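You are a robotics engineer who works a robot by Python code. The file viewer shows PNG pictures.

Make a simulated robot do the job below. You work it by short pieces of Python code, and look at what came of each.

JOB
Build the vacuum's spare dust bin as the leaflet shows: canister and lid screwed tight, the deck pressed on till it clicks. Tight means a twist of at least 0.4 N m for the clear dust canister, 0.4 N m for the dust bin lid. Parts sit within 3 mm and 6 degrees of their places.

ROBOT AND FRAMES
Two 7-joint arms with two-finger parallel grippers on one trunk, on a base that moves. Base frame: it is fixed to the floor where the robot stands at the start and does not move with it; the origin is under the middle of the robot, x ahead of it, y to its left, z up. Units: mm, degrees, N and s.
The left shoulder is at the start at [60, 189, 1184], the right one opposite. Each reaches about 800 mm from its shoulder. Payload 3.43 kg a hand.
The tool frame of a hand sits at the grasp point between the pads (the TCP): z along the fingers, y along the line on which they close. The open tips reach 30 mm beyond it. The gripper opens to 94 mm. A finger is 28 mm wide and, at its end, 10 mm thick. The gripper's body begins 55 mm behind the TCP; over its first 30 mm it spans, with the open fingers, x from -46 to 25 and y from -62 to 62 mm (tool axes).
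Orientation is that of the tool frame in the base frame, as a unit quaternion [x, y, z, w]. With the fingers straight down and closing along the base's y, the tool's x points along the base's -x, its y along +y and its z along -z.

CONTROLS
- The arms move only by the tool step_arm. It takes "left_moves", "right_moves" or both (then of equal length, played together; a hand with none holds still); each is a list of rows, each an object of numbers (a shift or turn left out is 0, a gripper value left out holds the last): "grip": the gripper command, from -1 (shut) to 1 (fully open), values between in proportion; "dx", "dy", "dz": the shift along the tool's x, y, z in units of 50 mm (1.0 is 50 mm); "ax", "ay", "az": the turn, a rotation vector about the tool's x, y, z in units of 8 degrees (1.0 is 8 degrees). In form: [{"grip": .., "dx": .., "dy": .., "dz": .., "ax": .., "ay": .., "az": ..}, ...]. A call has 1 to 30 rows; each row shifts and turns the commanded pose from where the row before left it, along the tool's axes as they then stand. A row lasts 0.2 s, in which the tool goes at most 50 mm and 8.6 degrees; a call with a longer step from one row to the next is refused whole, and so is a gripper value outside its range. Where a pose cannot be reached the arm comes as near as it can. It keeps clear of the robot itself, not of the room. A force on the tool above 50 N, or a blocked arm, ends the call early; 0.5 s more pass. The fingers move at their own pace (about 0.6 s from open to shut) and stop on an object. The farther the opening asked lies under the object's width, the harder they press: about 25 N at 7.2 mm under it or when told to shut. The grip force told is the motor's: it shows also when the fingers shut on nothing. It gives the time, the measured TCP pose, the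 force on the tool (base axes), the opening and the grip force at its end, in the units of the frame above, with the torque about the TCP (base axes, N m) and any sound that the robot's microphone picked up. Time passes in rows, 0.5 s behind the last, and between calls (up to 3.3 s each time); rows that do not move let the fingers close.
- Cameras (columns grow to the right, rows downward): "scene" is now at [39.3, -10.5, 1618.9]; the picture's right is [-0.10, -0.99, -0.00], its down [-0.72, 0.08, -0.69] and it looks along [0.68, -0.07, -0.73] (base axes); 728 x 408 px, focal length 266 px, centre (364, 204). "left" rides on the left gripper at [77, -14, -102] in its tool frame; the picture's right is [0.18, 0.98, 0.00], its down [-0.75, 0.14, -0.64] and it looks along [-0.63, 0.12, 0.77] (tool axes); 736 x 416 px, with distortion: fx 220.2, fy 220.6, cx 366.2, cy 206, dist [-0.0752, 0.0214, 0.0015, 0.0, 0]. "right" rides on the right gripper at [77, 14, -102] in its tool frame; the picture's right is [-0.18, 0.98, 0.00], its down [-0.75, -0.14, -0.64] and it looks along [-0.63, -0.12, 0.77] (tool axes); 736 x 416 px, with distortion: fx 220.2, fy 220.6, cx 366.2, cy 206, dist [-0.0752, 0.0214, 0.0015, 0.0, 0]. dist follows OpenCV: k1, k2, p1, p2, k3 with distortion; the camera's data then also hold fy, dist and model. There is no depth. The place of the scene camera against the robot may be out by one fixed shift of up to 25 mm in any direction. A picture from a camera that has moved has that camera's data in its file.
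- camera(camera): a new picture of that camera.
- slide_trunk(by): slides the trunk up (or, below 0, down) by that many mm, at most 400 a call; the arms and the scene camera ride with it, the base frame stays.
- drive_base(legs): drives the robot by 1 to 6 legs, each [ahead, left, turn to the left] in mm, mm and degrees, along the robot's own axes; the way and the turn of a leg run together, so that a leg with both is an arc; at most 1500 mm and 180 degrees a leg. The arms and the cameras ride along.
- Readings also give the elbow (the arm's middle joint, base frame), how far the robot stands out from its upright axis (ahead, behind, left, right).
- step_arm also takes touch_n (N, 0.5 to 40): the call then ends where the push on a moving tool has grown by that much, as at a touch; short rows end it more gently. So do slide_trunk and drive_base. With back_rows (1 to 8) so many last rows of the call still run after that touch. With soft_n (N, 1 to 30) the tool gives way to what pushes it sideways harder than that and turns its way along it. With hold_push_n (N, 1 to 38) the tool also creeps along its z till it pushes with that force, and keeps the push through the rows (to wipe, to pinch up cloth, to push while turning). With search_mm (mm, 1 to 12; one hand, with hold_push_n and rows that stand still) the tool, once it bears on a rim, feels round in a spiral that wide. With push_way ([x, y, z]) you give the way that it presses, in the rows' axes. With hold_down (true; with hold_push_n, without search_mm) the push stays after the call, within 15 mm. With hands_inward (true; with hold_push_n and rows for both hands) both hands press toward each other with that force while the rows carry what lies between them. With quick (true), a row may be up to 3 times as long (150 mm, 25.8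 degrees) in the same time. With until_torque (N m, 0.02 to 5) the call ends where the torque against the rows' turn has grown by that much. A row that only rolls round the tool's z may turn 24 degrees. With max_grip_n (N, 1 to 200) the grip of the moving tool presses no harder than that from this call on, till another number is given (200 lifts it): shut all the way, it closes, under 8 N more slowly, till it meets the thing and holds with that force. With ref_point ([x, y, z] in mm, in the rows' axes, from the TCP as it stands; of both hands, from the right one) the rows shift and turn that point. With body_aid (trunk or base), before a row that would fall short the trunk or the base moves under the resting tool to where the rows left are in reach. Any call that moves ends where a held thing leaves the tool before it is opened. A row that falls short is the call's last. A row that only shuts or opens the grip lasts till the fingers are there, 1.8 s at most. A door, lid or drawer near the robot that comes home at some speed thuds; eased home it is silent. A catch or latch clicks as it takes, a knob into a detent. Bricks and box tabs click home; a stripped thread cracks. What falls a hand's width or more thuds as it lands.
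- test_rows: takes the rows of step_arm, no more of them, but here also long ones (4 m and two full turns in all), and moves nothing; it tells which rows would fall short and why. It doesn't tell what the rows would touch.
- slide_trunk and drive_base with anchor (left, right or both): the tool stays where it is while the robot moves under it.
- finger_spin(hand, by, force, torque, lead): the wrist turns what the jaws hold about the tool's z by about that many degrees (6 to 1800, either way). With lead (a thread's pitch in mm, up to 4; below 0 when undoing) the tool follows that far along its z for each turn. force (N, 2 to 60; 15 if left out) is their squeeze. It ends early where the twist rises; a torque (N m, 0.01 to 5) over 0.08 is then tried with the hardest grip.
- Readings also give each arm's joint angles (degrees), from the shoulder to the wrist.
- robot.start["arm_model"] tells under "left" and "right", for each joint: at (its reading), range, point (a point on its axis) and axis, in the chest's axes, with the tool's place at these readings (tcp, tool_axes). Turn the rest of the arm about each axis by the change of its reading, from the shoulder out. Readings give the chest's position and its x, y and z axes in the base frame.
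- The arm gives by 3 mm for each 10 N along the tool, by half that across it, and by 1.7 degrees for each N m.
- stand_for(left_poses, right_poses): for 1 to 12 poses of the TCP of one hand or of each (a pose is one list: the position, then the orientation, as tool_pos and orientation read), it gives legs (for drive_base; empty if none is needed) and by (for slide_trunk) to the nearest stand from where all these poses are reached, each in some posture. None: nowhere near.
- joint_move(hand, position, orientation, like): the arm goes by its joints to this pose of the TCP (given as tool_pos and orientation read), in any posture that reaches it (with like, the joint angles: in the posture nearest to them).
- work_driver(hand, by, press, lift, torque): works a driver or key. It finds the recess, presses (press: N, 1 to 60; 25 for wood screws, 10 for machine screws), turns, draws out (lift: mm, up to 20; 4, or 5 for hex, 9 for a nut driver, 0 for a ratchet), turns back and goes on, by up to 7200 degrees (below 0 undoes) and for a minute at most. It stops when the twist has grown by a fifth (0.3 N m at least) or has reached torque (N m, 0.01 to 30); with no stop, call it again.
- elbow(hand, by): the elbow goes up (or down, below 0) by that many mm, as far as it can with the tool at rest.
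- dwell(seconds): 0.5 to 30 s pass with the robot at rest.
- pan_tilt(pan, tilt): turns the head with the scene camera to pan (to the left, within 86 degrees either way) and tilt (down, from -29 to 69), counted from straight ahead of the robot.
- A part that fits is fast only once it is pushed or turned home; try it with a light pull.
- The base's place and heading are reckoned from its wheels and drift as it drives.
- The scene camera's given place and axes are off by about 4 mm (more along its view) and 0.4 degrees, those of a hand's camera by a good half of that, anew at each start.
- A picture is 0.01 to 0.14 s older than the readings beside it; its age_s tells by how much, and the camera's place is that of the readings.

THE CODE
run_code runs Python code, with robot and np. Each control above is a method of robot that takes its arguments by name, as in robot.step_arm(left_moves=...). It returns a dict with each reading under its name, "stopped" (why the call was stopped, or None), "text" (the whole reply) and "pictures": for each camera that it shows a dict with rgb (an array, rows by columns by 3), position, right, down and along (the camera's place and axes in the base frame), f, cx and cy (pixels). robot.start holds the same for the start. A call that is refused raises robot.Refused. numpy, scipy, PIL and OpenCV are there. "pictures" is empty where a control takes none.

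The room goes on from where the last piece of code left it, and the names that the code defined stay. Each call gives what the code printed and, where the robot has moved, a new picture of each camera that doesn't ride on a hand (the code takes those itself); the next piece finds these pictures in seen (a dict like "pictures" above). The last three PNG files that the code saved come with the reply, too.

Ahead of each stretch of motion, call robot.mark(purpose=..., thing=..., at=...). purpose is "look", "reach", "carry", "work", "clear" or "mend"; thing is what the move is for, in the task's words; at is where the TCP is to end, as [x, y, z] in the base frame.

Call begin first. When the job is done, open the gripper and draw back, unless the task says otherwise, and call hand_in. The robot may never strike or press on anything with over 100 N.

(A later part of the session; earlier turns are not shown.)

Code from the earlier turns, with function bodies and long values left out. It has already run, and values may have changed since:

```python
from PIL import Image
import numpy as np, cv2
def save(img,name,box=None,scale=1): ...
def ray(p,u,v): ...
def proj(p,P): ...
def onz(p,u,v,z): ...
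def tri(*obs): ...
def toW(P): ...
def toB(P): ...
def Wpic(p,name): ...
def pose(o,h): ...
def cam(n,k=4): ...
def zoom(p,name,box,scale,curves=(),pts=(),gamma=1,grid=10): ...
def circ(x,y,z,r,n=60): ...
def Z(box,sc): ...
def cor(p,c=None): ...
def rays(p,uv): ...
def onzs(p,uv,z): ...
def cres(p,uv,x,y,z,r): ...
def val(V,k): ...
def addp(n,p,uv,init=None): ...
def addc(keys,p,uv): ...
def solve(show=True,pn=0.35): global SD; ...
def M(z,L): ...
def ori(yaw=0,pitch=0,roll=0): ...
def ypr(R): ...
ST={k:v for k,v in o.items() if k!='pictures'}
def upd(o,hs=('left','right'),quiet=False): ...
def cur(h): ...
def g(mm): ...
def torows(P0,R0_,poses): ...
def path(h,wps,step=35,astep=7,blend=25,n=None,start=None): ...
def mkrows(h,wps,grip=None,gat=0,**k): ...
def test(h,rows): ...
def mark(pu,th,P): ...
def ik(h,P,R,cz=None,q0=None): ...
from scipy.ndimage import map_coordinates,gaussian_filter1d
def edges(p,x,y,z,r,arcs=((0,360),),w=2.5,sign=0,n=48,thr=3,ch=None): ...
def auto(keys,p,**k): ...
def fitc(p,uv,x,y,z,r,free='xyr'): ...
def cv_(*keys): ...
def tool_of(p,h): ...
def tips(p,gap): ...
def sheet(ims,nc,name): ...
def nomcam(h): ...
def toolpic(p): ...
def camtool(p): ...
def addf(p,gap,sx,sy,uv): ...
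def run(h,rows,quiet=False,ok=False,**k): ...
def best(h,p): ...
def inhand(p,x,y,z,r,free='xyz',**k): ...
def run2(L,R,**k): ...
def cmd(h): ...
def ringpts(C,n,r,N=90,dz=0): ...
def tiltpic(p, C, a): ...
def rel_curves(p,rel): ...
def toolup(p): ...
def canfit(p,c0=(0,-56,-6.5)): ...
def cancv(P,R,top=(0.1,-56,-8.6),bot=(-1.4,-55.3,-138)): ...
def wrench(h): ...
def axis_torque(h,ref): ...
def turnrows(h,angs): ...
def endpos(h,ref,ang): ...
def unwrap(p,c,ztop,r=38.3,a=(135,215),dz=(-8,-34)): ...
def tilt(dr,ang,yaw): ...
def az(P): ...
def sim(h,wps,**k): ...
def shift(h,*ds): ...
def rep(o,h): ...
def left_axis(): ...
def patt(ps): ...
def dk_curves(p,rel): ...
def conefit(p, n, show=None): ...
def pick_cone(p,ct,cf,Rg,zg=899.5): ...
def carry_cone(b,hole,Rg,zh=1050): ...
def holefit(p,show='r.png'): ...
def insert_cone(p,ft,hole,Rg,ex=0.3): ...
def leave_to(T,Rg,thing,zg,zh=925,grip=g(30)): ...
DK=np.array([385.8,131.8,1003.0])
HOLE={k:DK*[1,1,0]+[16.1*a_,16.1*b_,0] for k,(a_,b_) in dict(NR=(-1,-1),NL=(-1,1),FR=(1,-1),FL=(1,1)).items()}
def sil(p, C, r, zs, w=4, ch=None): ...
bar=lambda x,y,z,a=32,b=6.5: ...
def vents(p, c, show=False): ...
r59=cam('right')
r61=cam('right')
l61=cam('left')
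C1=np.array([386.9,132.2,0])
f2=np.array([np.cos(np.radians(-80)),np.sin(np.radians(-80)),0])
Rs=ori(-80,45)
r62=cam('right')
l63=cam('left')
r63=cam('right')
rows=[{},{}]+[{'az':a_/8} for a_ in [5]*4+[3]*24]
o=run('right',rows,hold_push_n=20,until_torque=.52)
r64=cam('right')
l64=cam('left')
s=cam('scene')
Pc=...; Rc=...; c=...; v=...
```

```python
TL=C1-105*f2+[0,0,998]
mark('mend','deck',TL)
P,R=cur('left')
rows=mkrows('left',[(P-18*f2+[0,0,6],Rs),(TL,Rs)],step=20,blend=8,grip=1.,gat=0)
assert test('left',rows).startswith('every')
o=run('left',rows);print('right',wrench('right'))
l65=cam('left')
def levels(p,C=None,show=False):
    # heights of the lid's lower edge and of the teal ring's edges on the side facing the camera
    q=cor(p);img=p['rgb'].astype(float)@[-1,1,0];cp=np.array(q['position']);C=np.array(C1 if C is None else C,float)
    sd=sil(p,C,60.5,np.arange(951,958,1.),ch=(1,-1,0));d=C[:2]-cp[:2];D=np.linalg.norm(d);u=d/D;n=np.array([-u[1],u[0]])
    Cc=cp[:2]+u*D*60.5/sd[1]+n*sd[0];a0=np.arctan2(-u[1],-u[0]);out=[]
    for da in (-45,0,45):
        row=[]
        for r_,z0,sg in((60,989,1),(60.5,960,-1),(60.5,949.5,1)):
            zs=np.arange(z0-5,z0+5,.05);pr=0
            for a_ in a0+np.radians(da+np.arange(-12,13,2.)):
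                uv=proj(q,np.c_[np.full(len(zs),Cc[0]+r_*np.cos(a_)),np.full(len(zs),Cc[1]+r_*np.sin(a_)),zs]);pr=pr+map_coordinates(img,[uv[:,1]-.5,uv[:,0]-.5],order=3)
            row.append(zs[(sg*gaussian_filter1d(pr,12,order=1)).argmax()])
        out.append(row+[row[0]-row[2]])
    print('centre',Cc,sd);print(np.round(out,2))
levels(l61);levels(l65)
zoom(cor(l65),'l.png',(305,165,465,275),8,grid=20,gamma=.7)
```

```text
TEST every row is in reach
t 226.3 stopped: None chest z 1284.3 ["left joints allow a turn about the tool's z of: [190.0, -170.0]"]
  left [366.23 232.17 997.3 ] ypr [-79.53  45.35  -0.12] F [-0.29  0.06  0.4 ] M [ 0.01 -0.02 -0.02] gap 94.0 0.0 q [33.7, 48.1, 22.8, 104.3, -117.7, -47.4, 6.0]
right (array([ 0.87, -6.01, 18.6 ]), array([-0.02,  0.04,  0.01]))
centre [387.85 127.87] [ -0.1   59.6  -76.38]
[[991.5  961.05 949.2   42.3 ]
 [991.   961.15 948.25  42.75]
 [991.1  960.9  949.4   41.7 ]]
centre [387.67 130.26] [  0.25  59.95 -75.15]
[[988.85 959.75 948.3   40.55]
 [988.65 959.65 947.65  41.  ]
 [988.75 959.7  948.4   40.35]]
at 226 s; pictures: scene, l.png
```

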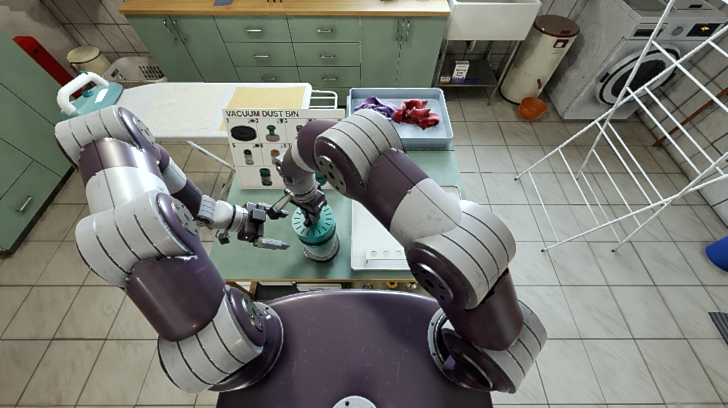

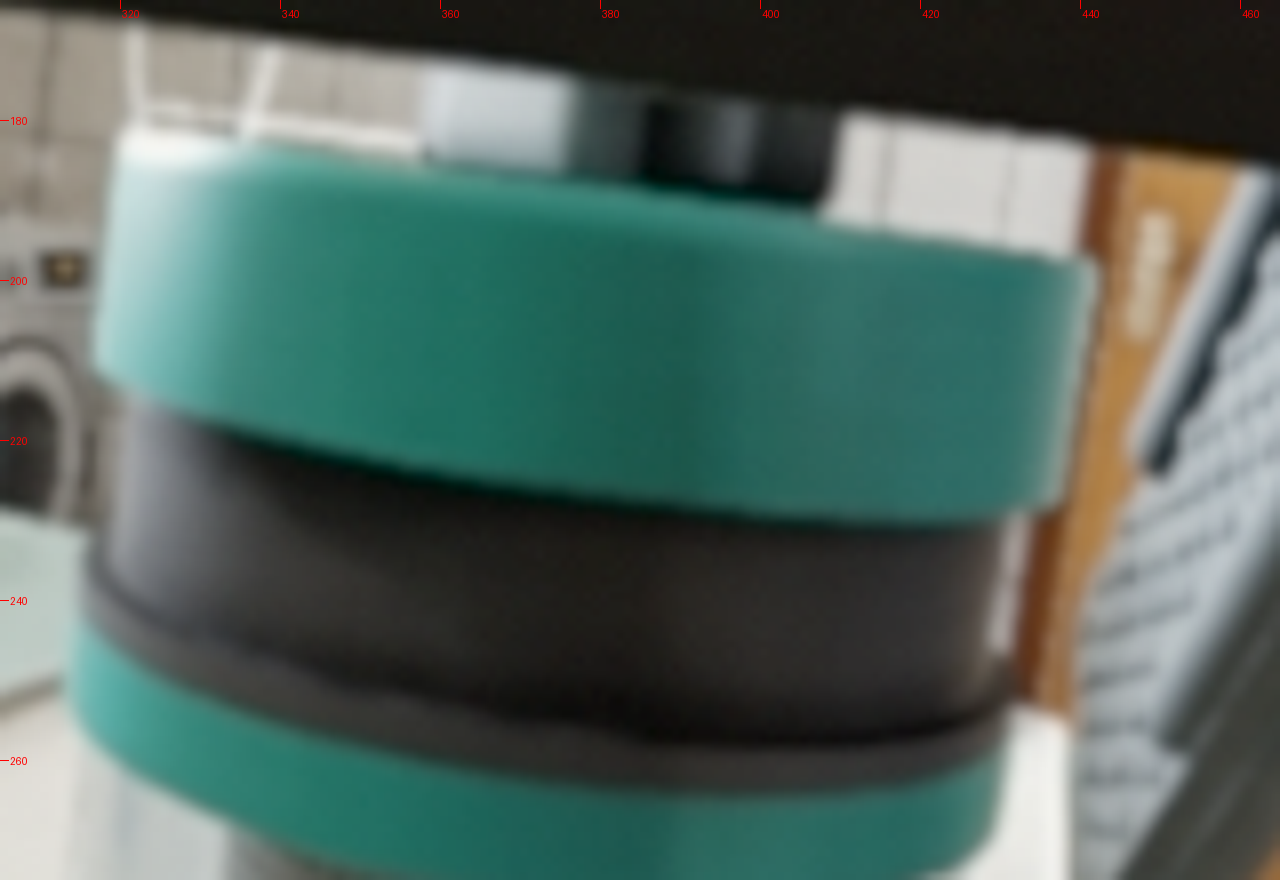

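```python
mark('work','deck',np.array([387.5,130,1052]))
o=run('right',shift('right',[0,-.8,4],[0,-.8,4],[0,0,2],[0,0,1.5])+[{},{}])
l66=cam('left');levels(l66)
sheet([zoom(cor(x),None,(305,165,455,285),6,grid=20,gamma=.7) for x in (l65,l66)],2,'l.png')
```

```text
t 228.2 stopped: None chest z 1283.5 ["right joints allow a turn about the tool's z of: [90.0, -240.0]"]
  right [ 388.12  130.98 1051.4 ] ypr [-31.95   0.06  -0.34] F [ 0.13  0.59 -1.5 ] M [ 0.01 -0.06 -0.03] gap 15.2 25.7 q [-44.4, 38.4, 26.3, 76.0, -0.3, 39.5, 76.5]
centre [387.19 128.94] [ -0.55  59.65 -75.27]
[[992.65 962.   949.25  43.4 ]
 [992.5  961.35 948.7   43.8 ]
 [992.55 961.2  949.4   43.15]]
at 228 s; pictures: scene, l.png
```

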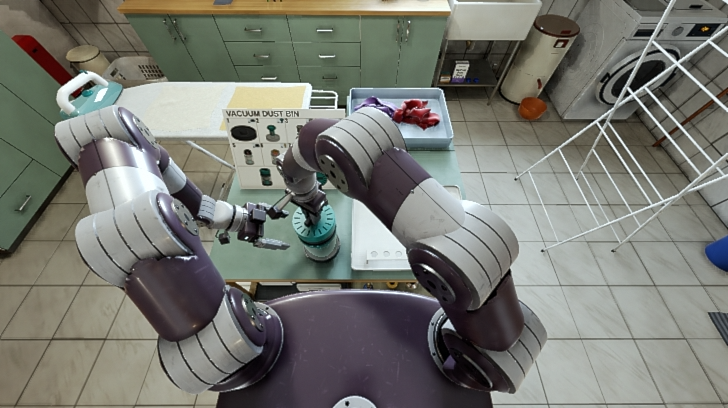

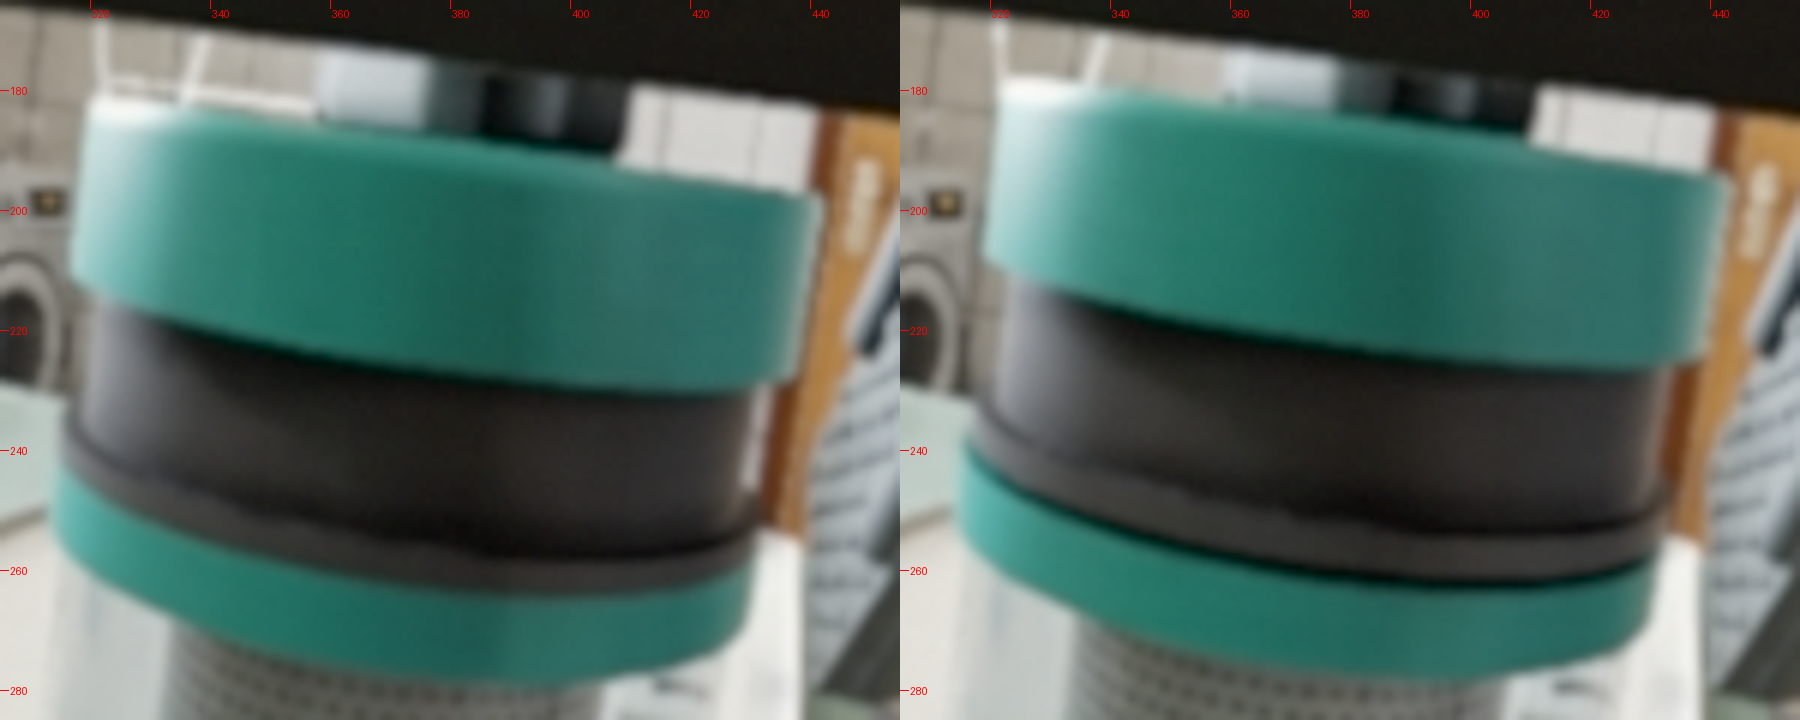

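```python
def cent(p,dz=0):
    a=sil(p,C1,60.5,np.arange(951,958,1.),ch=(1,-1,0));b=sil(p,C1,60,np.arange(996,1010,1.)+dz,ch=(1,-1,0));print('ring',a,'lid',b,'lid-ring',round(b[0]-a[0],2))
cent(l61);cent(l65);cent(l66,3)
mark('mend','deck',np.array([388,131,1048]))
o=run('right',shift('right',[0,0,4],[0,0,5],[0,0,3])+[{},{}])
l67=cam('left');r67=cam('right');cent(l67,15)
zoom(cor(l67),'l.png',(300,160,460,300),7,grid=20,gamma=.7)
sheet([zoom(cor(x),None,(290,290,450,385),6,grid=20,gamma=.6) for x in (r64,r67)],2,'r.png');print(camtool(r67)[0])
```

```text
ring [ -0.1   59.6  -76.38] lid [  0.35  60.15 -76.38] lid-ring 0.45
ring [  0.25  59.95 -75.15] lid [  0.1   61.3  -75.15] lid-ring -0.15
ring [ -0.55  59.65 -75.27] lid [ -1.    60.8  -75.27] lid-ring -0.45
t 229.8 stopped: None chest z 1283.5 ["right joints allow a turn about the tool's z of: [90.0, -240.0]"]
  right [ 386.7   130.06 1062.5 ] ypr [-31.84  -0.05  -0.36] F [-0.04  0.31 -3.1 ] M [-0.01  0.01  0.  ] gap 15.2 24.8 q [-44.4, 37.1, 25.7, 76.5, -0.2, 40.9, 76.4]
ring [ -0.4   59.6  -75.25] lid [ -1.15  60.85 -75.25] lid-ring -0.75
[ 387.14  131.23 1064.89]
at 230 s; pictures: scene, l.png, r.png
```

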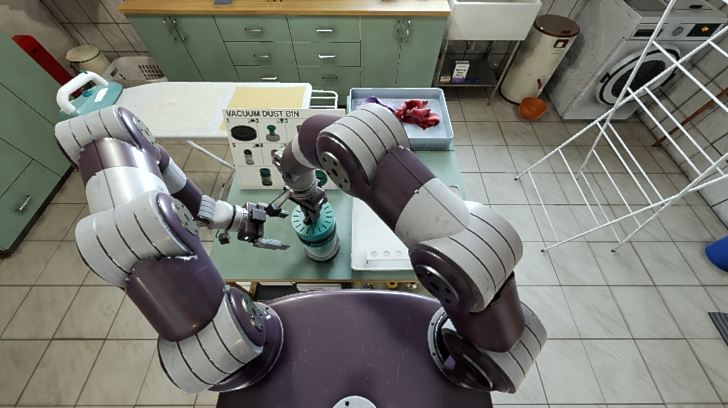

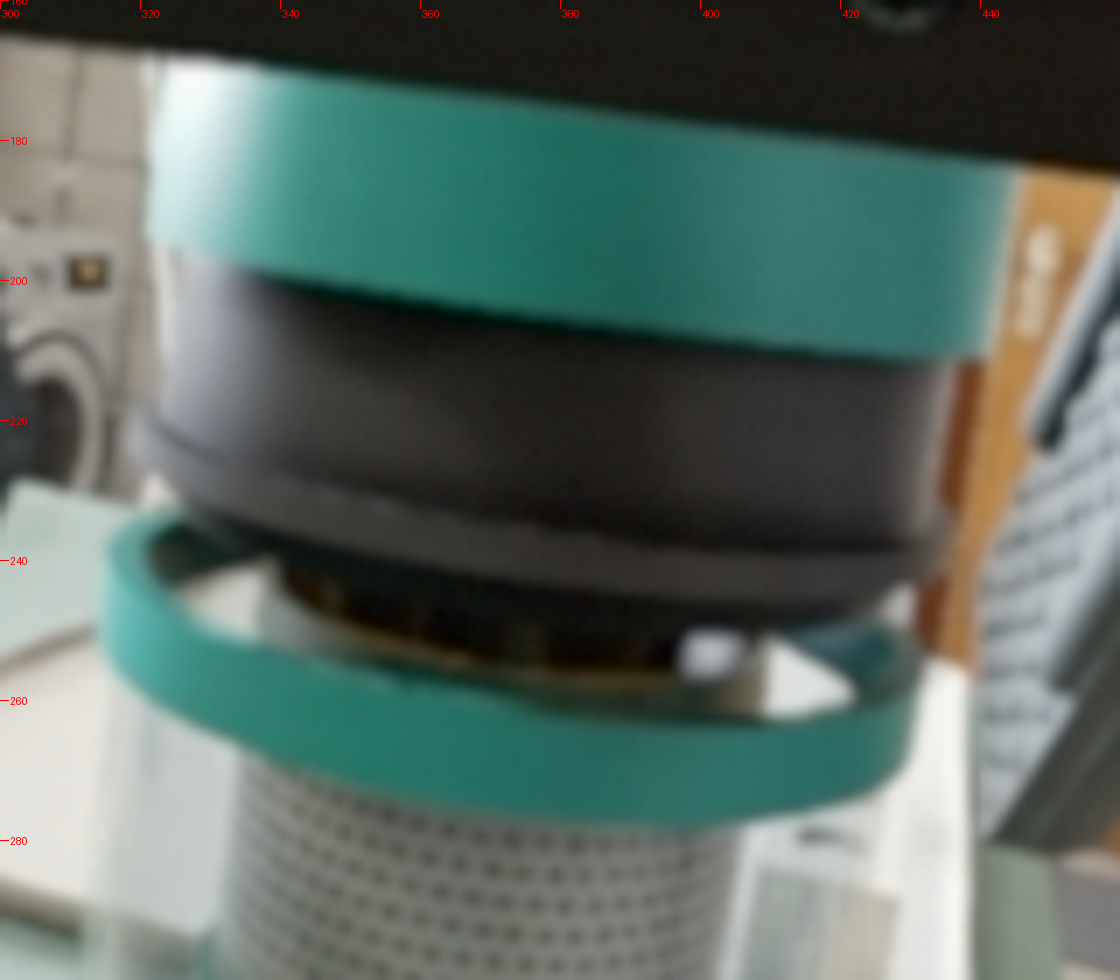

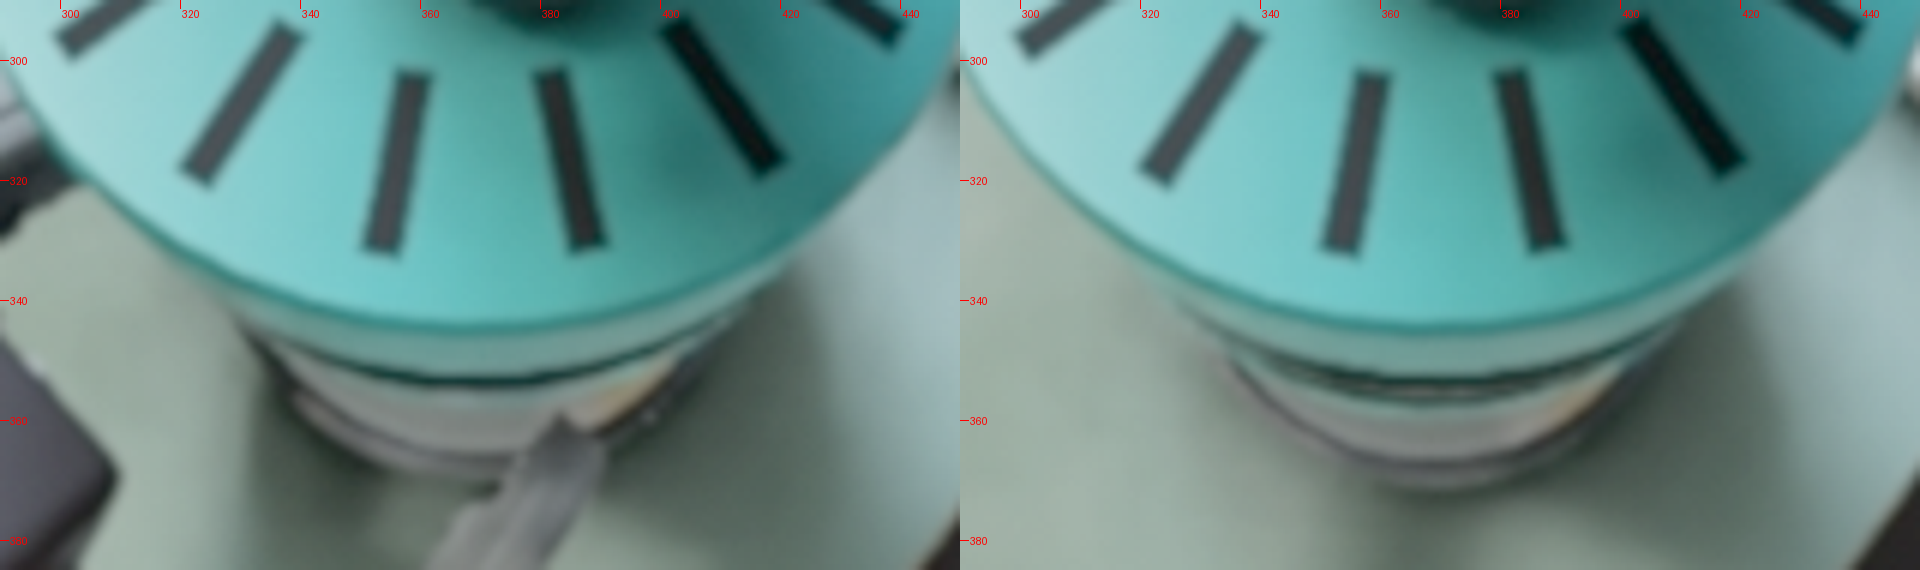

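```python
o=run('right',shift('right',[.6,0,-4],[0,0,-4],[0,0,-3],[0,0,-2],[0,0,-2],[0,0,-1.5]),touch_n=5)
l68=cam('left');levels(l68)
o=run('right',[{}]*7,hold_push_n=30)
l69=cam('left');levels(l69);cent(l69)
sheet([zoom(cor(x),None,(305,165,455,285),6,grid=20,gamma=.7) for x in (l68,l69)],2,'l.png')
```

```text
t 231.8 stopped: stopped in row 6 (right hand): the force on the tool changed by as much as was asked; the commanded pose now lies on the row's line, as far along as the tool got chest z 1283.5 ["right joints allow a turn about the tool's z of: [90.0, -240.0]", "stopped in row 6 (right hand): the force on the tool changed by as much as was asked; the commanded pose now lies on the row's line, as far along as the tool got"]
  right [ 387.01  131.53 1049.3 ] ypr [-31.84   0.06  -0.34] F [ 0.78 -0.17 -1.7 ] M [ 0.02 -0.01 -0.04] gap 15.2 25.4 q [-44.3, 38.8, 26.3, 75.8, -0.1, 39.4, 76.3]
centre [387.48 128.02] [ -0.5   59.4  -75.25]
[[991.2  961.2  948.95  42.25]
 [991.05 960.95 948.35  42.7 ]
 [991.2  960.65 949.05  42.15]]
t 233.4 stopped: None chest z 1283.2 ["right joints allow a turn about the tool's z of: [90.0, -240.0]"]
  right [ 387.89  130.83 1048.1 ] ypr [-31.84   0.02  -0.11] F [-0.93 -3.38 26.2 ] M [-0.06  0.15  0.03] gap 15.2 25.7 q [-44.2, 39.4, 26.2, 75.2, 0.0, 39.3, 76.0]
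centre [388.35 129.84] [  0.8   59.8  -75.14]
[[989.95 960.95 949.1   40.85]
 [989.65 960.9  948.45  41.2 ]
 [989.75 960.65 949.1   40.65]]
ring [  0.8   59.8  -75.14] lid [  0.35  61.05 -75.14] lid-ring -0.45
at 233 s; pictures: scene, l.png
```

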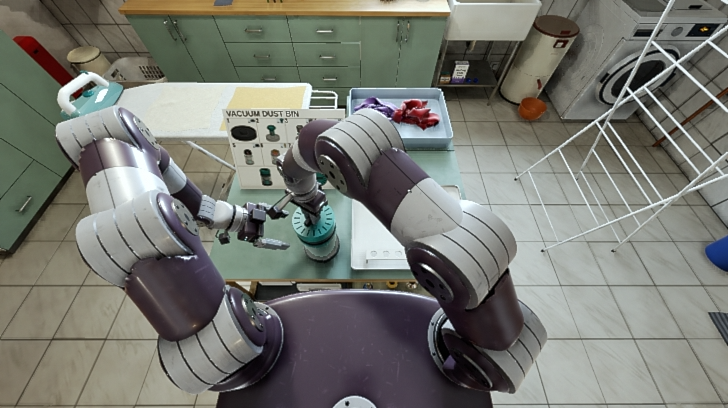

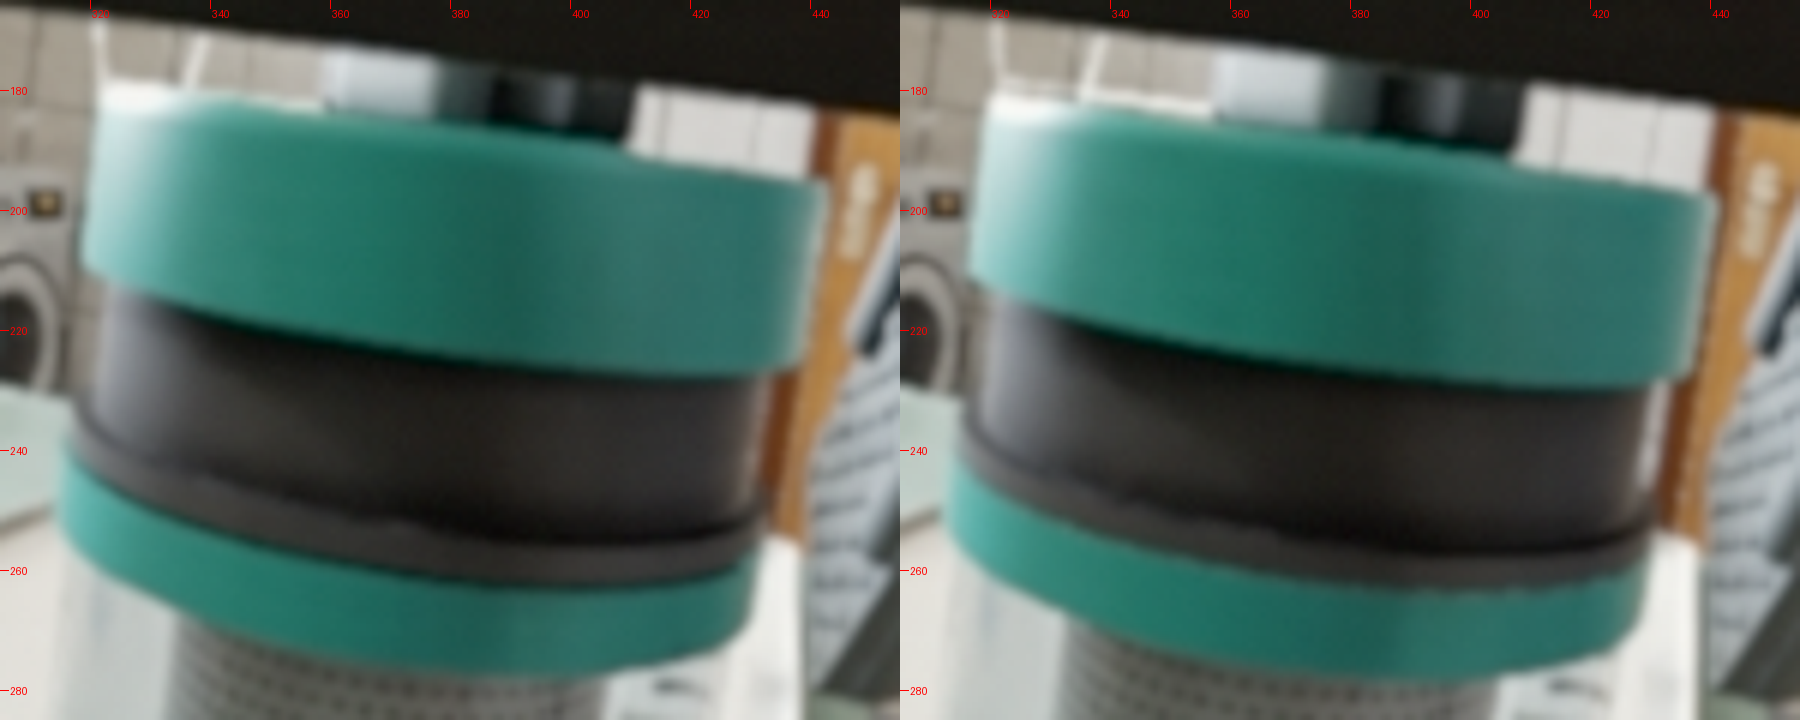

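```python
import linecache
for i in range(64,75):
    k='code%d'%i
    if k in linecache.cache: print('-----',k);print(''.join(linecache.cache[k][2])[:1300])
for n in ('l40','l41','l42','l43','l50','l54'):
    x=globals()[n];q=cor(x)
ims=[zoom(cor(globals()[n]),None,(325,185,445,270),5,grid=20,gamma=.7,curves=[circ(DK[0],DK[1],1002,55.5)]) for n in ('l40','l41','l42','l43','l50','l61')]
sheet(ims,3,'l.png')
```

```text
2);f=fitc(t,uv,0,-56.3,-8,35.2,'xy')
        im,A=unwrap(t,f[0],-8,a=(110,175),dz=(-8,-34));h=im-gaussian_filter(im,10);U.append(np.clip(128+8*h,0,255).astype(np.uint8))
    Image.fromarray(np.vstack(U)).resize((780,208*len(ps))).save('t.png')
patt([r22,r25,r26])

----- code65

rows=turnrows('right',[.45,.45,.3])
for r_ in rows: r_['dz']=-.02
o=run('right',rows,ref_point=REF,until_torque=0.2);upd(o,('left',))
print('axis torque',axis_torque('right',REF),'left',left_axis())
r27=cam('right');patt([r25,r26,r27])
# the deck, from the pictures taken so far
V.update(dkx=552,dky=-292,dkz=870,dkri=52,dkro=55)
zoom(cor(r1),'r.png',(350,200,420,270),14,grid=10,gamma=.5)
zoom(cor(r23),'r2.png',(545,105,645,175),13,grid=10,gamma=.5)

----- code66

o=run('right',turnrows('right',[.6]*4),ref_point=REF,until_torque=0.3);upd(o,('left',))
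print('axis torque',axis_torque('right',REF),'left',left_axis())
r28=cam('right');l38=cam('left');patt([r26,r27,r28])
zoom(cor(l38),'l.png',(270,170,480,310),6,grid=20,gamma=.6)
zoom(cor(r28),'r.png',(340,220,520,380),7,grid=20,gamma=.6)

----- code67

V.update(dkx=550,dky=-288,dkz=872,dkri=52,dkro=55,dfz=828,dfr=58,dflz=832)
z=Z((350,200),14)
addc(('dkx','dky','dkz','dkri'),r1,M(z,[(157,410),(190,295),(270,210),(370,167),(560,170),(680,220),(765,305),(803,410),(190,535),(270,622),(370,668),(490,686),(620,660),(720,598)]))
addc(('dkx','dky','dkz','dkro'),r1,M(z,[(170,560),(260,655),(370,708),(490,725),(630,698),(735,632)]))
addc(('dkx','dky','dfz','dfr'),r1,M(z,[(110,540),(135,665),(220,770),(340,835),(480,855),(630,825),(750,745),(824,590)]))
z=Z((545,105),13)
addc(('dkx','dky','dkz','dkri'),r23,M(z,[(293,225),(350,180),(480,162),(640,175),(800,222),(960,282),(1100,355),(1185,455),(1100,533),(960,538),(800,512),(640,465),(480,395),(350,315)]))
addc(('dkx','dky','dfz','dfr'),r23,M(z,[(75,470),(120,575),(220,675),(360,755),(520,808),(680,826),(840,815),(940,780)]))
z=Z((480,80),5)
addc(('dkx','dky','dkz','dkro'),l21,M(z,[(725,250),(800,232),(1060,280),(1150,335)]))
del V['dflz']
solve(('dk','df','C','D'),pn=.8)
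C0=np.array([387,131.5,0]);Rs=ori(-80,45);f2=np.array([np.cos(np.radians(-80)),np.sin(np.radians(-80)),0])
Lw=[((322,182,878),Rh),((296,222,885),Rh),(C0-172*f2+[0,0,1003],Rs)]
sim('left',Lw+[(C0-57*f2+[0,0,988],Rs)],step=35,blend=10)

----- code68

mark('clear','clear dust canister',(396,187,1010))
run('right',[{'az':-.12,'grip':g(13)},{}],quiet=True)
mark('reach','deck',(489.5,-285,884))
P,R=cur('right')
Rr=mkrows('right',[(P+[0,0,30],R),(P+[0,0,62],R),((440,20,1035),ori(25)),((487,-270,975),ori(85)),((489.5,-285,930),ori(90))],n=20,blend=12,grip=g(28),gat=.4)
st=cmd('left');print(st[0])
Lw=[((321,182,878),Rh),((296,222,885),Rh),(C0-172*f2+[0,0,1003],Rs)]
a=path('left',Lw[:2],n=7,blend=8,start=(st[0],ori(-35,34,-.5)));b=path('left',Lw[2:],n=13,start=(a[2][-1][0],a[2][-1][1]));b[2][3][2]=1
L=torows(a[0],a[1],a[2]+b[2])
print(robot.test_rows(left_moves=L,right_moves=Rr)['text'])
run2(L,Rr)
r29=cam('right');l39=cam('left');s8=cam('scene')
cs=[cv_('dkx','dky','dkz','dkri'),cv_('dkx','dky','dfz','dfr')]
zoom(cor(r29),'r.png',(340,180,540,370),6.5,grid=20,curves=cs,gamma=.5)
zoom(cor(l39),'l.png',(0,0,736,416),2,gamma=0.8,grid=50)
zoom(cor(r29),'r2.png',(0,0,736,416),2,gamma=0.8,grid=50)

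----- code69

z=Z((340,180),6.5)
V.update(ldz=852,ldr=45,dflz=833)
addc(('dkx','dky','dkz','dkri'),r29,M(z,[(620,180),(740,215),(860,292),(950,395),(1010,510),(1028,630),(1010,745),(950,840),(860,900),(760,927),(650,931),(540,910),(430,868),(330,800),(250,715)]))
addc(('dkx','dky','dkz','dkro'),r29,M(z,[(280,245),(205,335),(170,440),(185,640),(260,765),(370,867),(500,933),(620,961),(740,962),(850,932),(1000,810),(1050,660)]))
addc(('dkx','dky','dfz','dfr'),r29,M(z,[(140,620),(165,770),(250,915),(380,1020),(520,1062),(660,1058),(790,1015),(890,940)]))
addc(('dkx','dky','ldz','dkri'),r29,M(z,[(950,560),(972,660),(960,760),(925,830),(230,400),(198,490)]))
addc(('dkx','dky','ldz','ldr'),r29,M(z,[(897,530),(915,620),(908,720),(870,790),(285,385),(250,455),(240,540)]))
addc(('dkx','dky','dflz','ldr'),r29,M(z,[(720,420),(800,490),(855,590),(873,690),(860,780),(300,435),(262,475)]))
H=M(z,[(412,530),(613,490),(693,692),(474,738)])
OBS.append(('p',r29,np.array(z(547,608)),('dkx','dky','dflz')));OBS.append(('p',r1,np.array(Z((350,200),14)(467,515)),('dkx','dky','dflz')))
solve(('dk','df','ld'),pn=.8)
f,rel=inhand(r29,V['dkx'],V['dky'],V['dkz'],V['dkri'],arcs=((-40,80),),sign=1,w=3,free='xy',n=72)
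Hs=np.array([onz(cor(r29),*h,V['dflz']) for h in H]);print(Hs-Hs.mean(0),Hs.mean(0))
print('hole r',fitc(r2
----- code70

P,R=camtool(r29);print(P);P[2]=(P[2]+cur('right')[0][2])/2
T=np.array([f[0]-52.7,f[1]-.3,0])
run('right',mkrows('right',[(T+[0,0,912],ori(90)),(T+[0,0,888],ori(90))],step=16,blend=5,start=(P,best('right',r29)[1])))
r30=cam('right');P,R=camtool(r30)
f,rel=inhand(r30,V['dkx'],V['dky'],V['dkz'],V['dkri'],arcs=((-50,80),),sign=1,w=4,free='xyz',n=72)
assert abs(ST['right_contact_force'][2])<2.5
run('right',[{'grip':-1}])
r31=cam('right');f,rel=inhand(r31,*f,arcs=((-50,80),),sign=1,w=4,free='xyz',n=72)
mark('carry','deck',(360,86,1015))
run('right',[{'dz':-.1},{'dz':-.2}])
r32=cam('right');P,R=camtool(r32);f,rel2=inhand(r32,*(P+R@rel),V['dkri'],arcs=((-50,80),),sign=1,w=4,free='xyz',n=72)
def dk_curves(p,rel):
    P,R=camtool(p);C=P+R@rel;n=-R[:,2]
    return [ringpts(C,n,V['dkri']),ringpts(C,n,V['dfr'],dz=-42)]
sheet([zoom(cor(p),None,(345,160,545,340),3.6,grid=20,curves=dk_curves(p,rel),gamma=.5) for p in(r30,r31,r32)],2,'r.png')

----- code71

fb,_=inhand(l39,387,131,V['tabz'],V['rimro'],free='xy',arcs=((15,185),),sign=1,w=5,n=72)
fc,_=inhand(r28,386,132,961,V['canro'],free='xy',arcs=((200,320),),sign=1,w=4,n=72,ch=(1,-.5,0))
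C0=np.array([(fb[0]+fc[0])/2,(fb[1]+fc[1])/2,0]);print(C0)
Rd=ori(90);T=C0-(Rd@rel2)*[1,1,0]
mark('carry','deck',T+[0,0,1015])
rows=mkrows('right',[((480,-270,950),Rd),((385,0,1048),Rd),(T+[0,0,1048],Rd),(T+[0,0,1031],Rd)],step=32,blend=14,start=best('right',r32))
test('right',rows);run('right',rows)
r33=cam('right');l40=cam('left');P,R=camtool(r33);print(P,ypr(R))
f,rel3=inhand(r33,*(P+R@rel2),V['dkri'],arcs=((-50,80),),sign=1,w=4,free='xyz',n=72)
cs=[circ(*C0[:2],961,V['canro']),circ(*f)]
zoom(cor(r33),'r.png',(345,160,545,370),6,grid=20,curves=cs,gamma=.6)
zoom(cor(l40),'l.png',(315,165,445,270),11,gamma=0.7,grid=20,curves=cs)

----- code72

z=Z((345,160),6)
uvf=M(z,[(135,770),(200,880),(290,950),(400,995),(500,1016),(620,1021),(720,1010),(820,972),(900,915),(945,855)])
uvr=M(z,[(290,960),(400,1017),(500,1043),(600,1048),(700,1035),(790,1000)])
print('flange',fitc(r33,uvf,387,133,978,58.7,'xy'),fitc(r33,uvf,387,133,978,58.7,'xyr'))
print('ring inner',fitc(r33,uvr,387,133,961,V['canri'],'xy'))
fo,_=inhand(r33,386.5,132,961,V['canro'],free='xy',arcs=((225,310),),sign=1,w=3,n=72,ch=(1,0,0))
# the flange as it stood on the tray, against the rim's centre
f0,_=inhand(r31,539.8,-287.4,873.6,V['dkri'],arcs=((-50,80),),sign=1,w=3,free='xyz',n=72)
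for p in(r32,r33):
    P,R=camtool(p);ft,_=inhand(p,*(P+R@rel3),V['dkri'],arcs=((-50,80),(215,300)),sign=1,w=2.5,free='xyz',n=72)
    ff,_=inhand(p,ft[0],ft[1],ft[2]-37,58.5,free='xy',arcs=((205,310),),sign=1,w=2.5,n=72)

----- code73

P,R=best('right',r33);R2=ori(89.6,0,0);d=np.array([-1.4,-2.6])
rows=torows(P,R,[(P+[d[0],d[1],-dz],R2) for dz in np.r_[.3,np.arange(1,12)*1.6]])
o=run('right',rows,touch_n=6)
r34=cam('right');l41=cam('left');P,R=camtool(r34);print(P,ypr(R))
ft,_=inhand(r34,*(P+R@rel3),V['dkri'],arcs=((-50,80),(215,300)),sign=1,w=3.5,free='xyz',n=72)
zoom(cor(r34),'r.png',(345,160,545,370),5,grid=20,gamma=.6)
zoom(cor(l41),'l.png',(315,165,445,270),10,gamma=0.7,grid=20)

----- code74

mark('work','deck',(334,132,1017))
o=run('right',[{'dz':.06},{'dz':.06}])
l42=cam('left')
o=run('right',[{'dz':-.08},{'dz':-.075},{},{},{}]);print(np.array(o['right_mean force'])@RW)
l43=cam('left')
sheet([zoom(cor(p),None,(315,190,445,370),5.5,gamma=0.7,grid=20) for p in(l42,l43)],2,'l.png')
at 233 s; pictures: l.png
```

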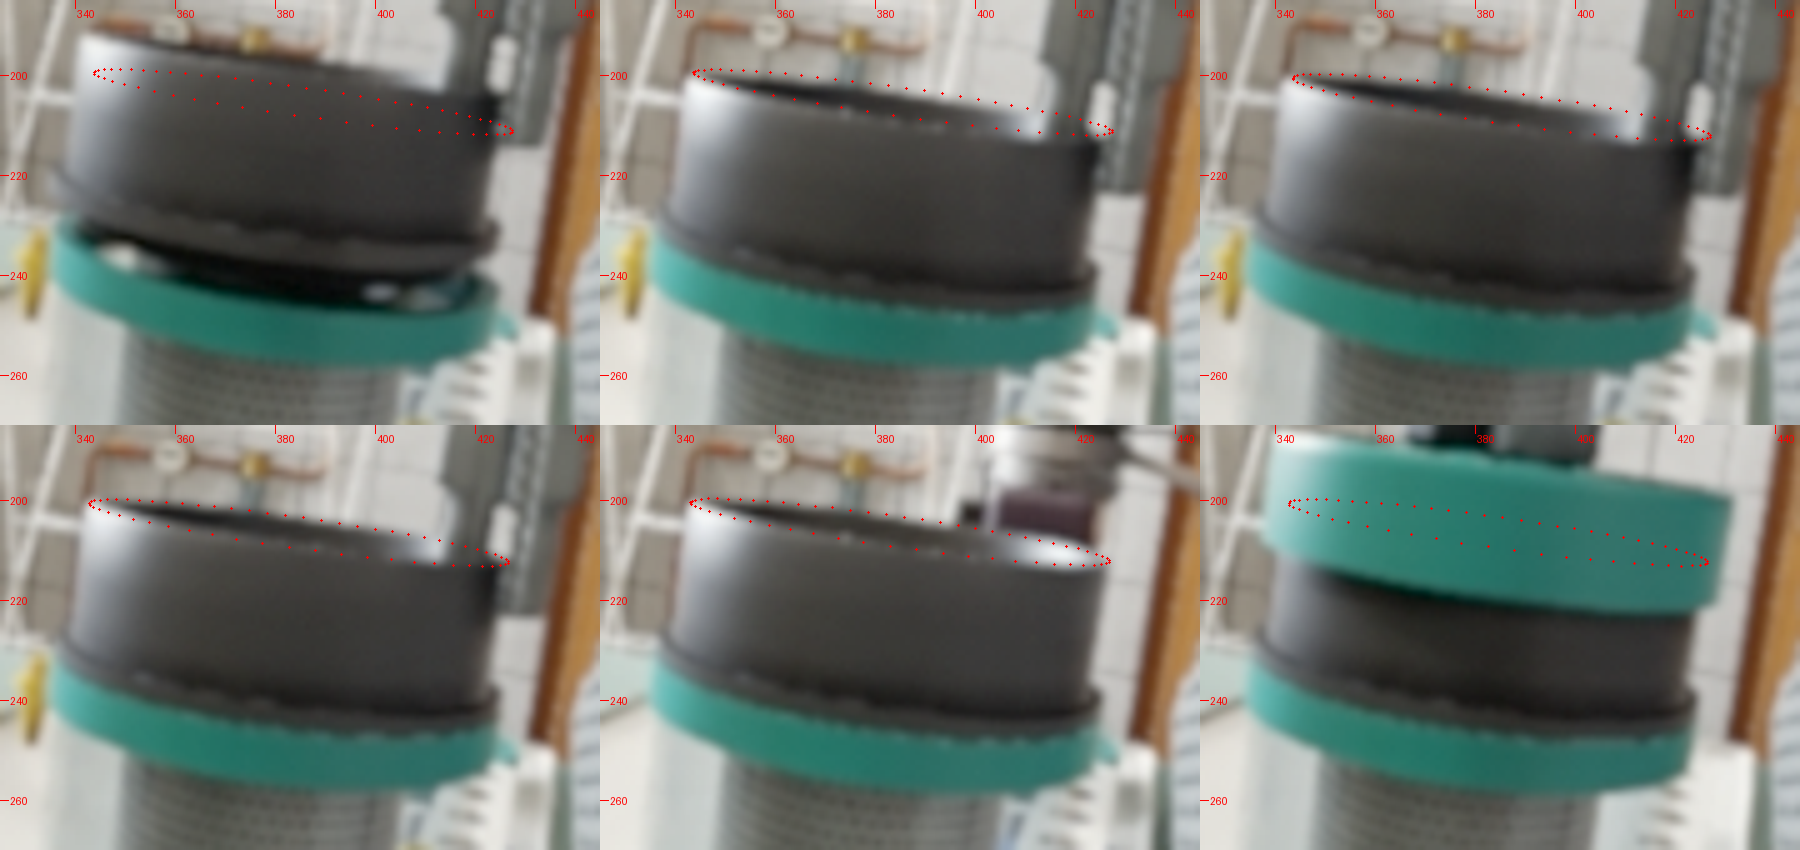

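```python
r69=cam('right')
def polar(p,z,r0=52,r1=68,a=50):
    q=cor(p);Pc,Rc=camtool(p);c=Pc+Rc@[0,0,31];v=vents(p,c)[0];k=46.51/v[2];cp=np.array(q['position']);L=cp+(np.r_[v[:2],c[2]]-cp)*k
    a0=np.arctan2(*(cp-L)[1::-1]);an=a0+np.radians(np.arange(-a,a,.125));rr=np.arange(r0,r1,.08);A,Rr_=np.meshgrid(an,rr)
    ctr=L+Rc[:,2]*z
    uv=proj(q,np.c_[(ctr[0]+Rr_*np.cos(A)).ravel(),(ctr[1]+Rr_*np.sin(A)).ravel(),np.full(A.size,ctr[2])])
    im=np.stack([map_coordinates(p['rgb'][...,c_].astype(float),[uv[:,1]-.5,uv[:,0]-.5],order=3).reshape(A.shape) for c_ in range(3)],2)
    print('lid top',L,'camera side az',round(np.degrees(a0)),ypr(Rc))
    return (np.clip(im/255,0,1)**.7*255).astype(np.uint8),ctr,np.degrees(a0)
ims=[]
for x,z_ in ((r61,58),(r63,58),(r64,57),(r69,57),(r67,72),(r59,78)):
    im,ctr,a0=polar(x,z_,54,74);im[::25,::8]=[255,0,0];ims.append(im)
Image.fromarray(np.vstack([np.hstack(ims[i:i+2]) for i in(0,2,4)])).save('r.png')
for n in ('l50','l54','l59','l61','l65','l66','l67','l69'):
    x=globals()[n];dz={'l66':3,'l67':15}.get(n,0)
    print(n,'ring',sil(x,C1,60,np.arange(951,958,1.),ch=(1,-1,0)),sil(x,C1,60,np.arange(951,958,1.)),'deck',sil(x,C1,55.5,np.arange(971,985,1.)+dz))
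```

```text
lid top [ 387.76  131.25 1019.52] camera side az 50 [-119.6    -0.09    0.14]
lid top [ 385.82  132.64 1019.61] camera side az -131 [60.16 -0.49 -0.29]
lid top [ 387.83  133.15 1017.92] camera side az 137 [-31.74   0.02  -0.37]
lid top [ 386.9   133.   1019.48] camera side az 137 [-31.88  -0.15  -0.13]
lid top [ 387.04  131.95 1034.92] camera side az 137 [-31.92  -0.01  -0.41]
lid top [ 385.83  132.51 1039.42] camera side az 18 [-151.88    0.06    0.04]
l50 ring [ -2.5   61.5  -76.45] [ -1.1   59.5  -76.45] deck [ -0.65  55.75 -76.45]
l54 ring [ -2.5   61.5  -76.43] [ -1.25  59.45 -76.43] deck [ -0.65  55.75 -76.43]
l59 ring [ -0.7   59.6  -76.41] [ -1.35  59.65 -76.41] deck [ -0.7   55.8  -76.41]
l61 ring [ -0.05  59.65 -76.38] [ -0.65  59.65 -76.38] deck [ -0.25  55.95 -76.38]
l65 ring [  0.2   60.   -75.15] [ -0.5   59.7  -75.15] deck [ -0.55  57.55 -75.15]
l66 ring [ -0.55  59.65 -75.27] [ -1.1   59.5  -75.27] deck [ -1.25  56.55 -75.27]
l67 ring [ -0.4   59.6  -75.25] [ -1.15  59.55 -75.25] deck [ -1.05  57.15 -75.25]
l69 ring [  0.8   59.8  -75.14] [  0.15  59.65 -75.14] deck [ -0.45  57.45 -75.14]
at 233 s; pictures: r.png
```

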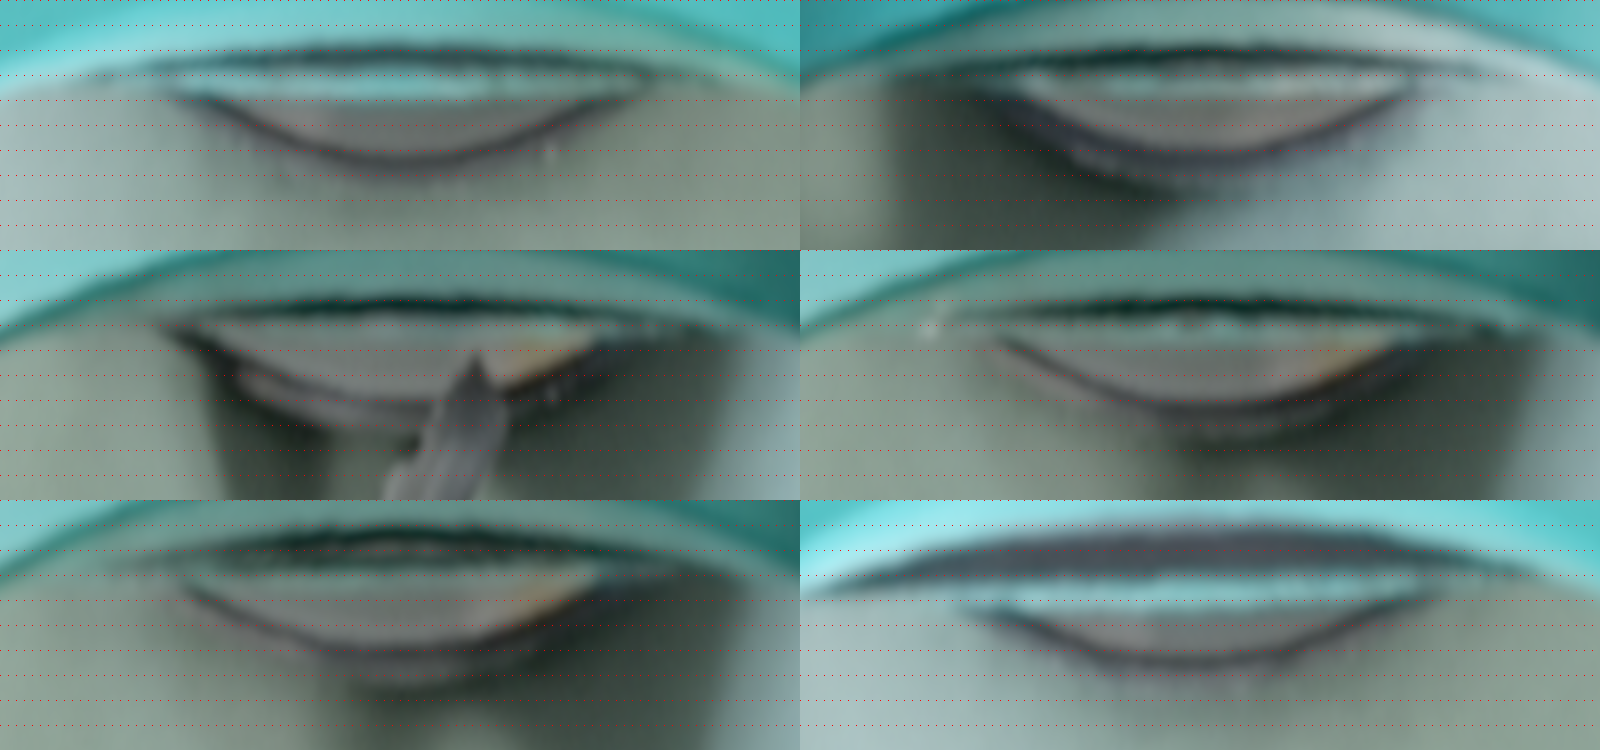

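```python
mark('work','deck',np.array([387.5,131,1052]))
o=run('right',shift('right',[0,0,6],[0,0,5],[0,0,3],[0,0,2])+[{},{}]);print(o.get('right_mean force'))
l70=cam('left');levels(l70)
sheet([zoom(cor(x),None,(295,165,455,400),4.5,grid=20,gamma=.7) for x in (l69,l70)],2,'l.png')
```

```text
t 234.7 stopped: None chest z 1283.8 ["right joints allow a turn about the tool's z of: [90.0, -240.0]"]
  right [ 387.63  130.58 1050.5 ] ypr [-31.84   0.04  -0.23] F [-0.77 -0.25 -2.6 ] M [-0.03 -0.    0.03] gap 15.2 25.3 q [-44.2, 38.1, 26.4, 76.3, 0.0, 39.2, 76.0]
[-0.18, -0.03, -2.94]
centre [387.67 128.47] [ -0.2   59.5  -75.32]
[[992.95 962.65 948.6   44.35]
 [992.85 961.05 948.1   44.75]
 [992.8  960.65 948.7   44.1 ]]
at 235 s; pictures: scene, l.png
```

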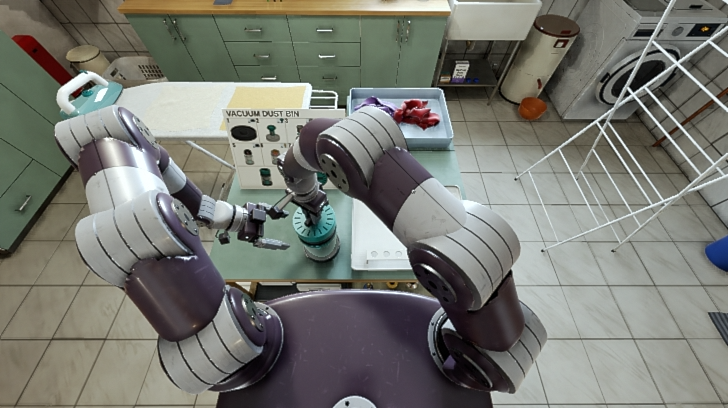

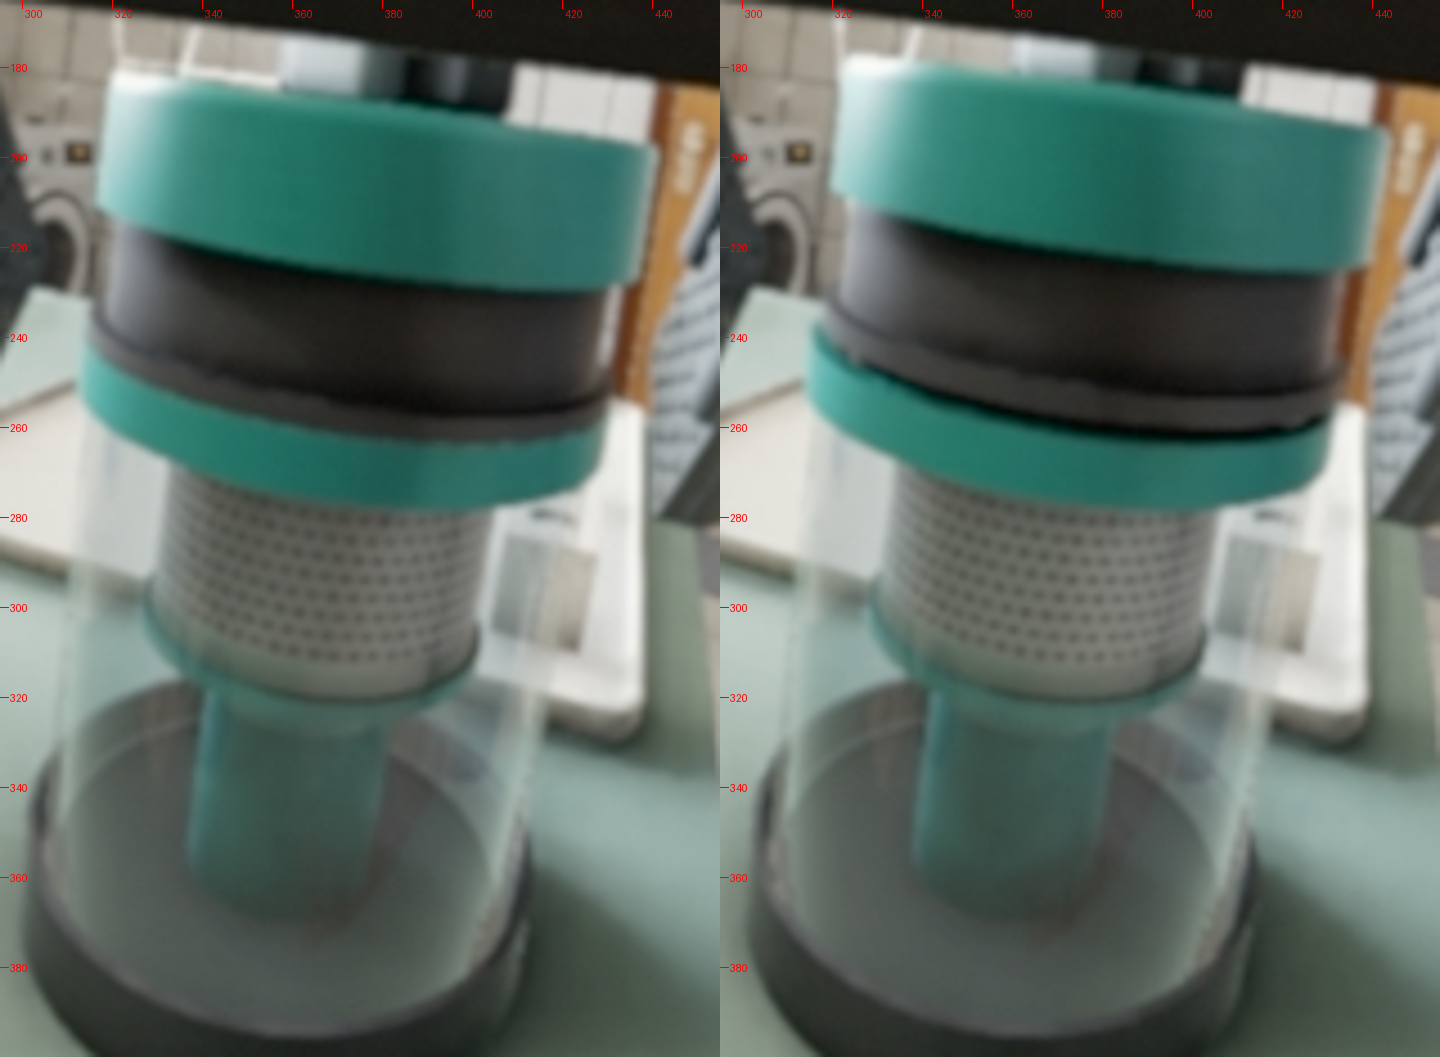

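```python
mark('mend','deck',np.array([387.5,131,1098]))
o=run('right',shift('right',[0,0,8],[0,0,14],[0,0,14],[0,0,11]))
l71=cam('left');r71=cam('right');Pc,Rc=camtool(r71);print(Pc)
dz=Pc[2]-1048.5
zoom(cor(l71),'l.png',(300,160,460,300),8,grid=20,gamma=.6,pts=[np.r_[Pc[:2]+(h-DK)[:2],926+dz] for h in HOLE.values()])
s=cam('scene');zoom(cor(s),'s.png',(270,185,360,275),9,grid=20,gamma=.7)
```

```text
t 235.9 stopped: None chest z 1283.8 ["right joints allow a turn about the tool's z of: [90.0, -240.0]"]
  right [ 387.39  130.42 1099.4 ] ypr [-31.84   0.02  -0.11] F [ 0.61 -0.03 -2.8 ] M [-0.02 -0.03  0.03] gap 15.2 25.3 q [-44.2, 33.1, 24.2, 77.9, 0.0, 44.7, 76.0]
[ 386.48  130.53 1101.27]
at 236 s; pictures: scene, l.png, s.png
```

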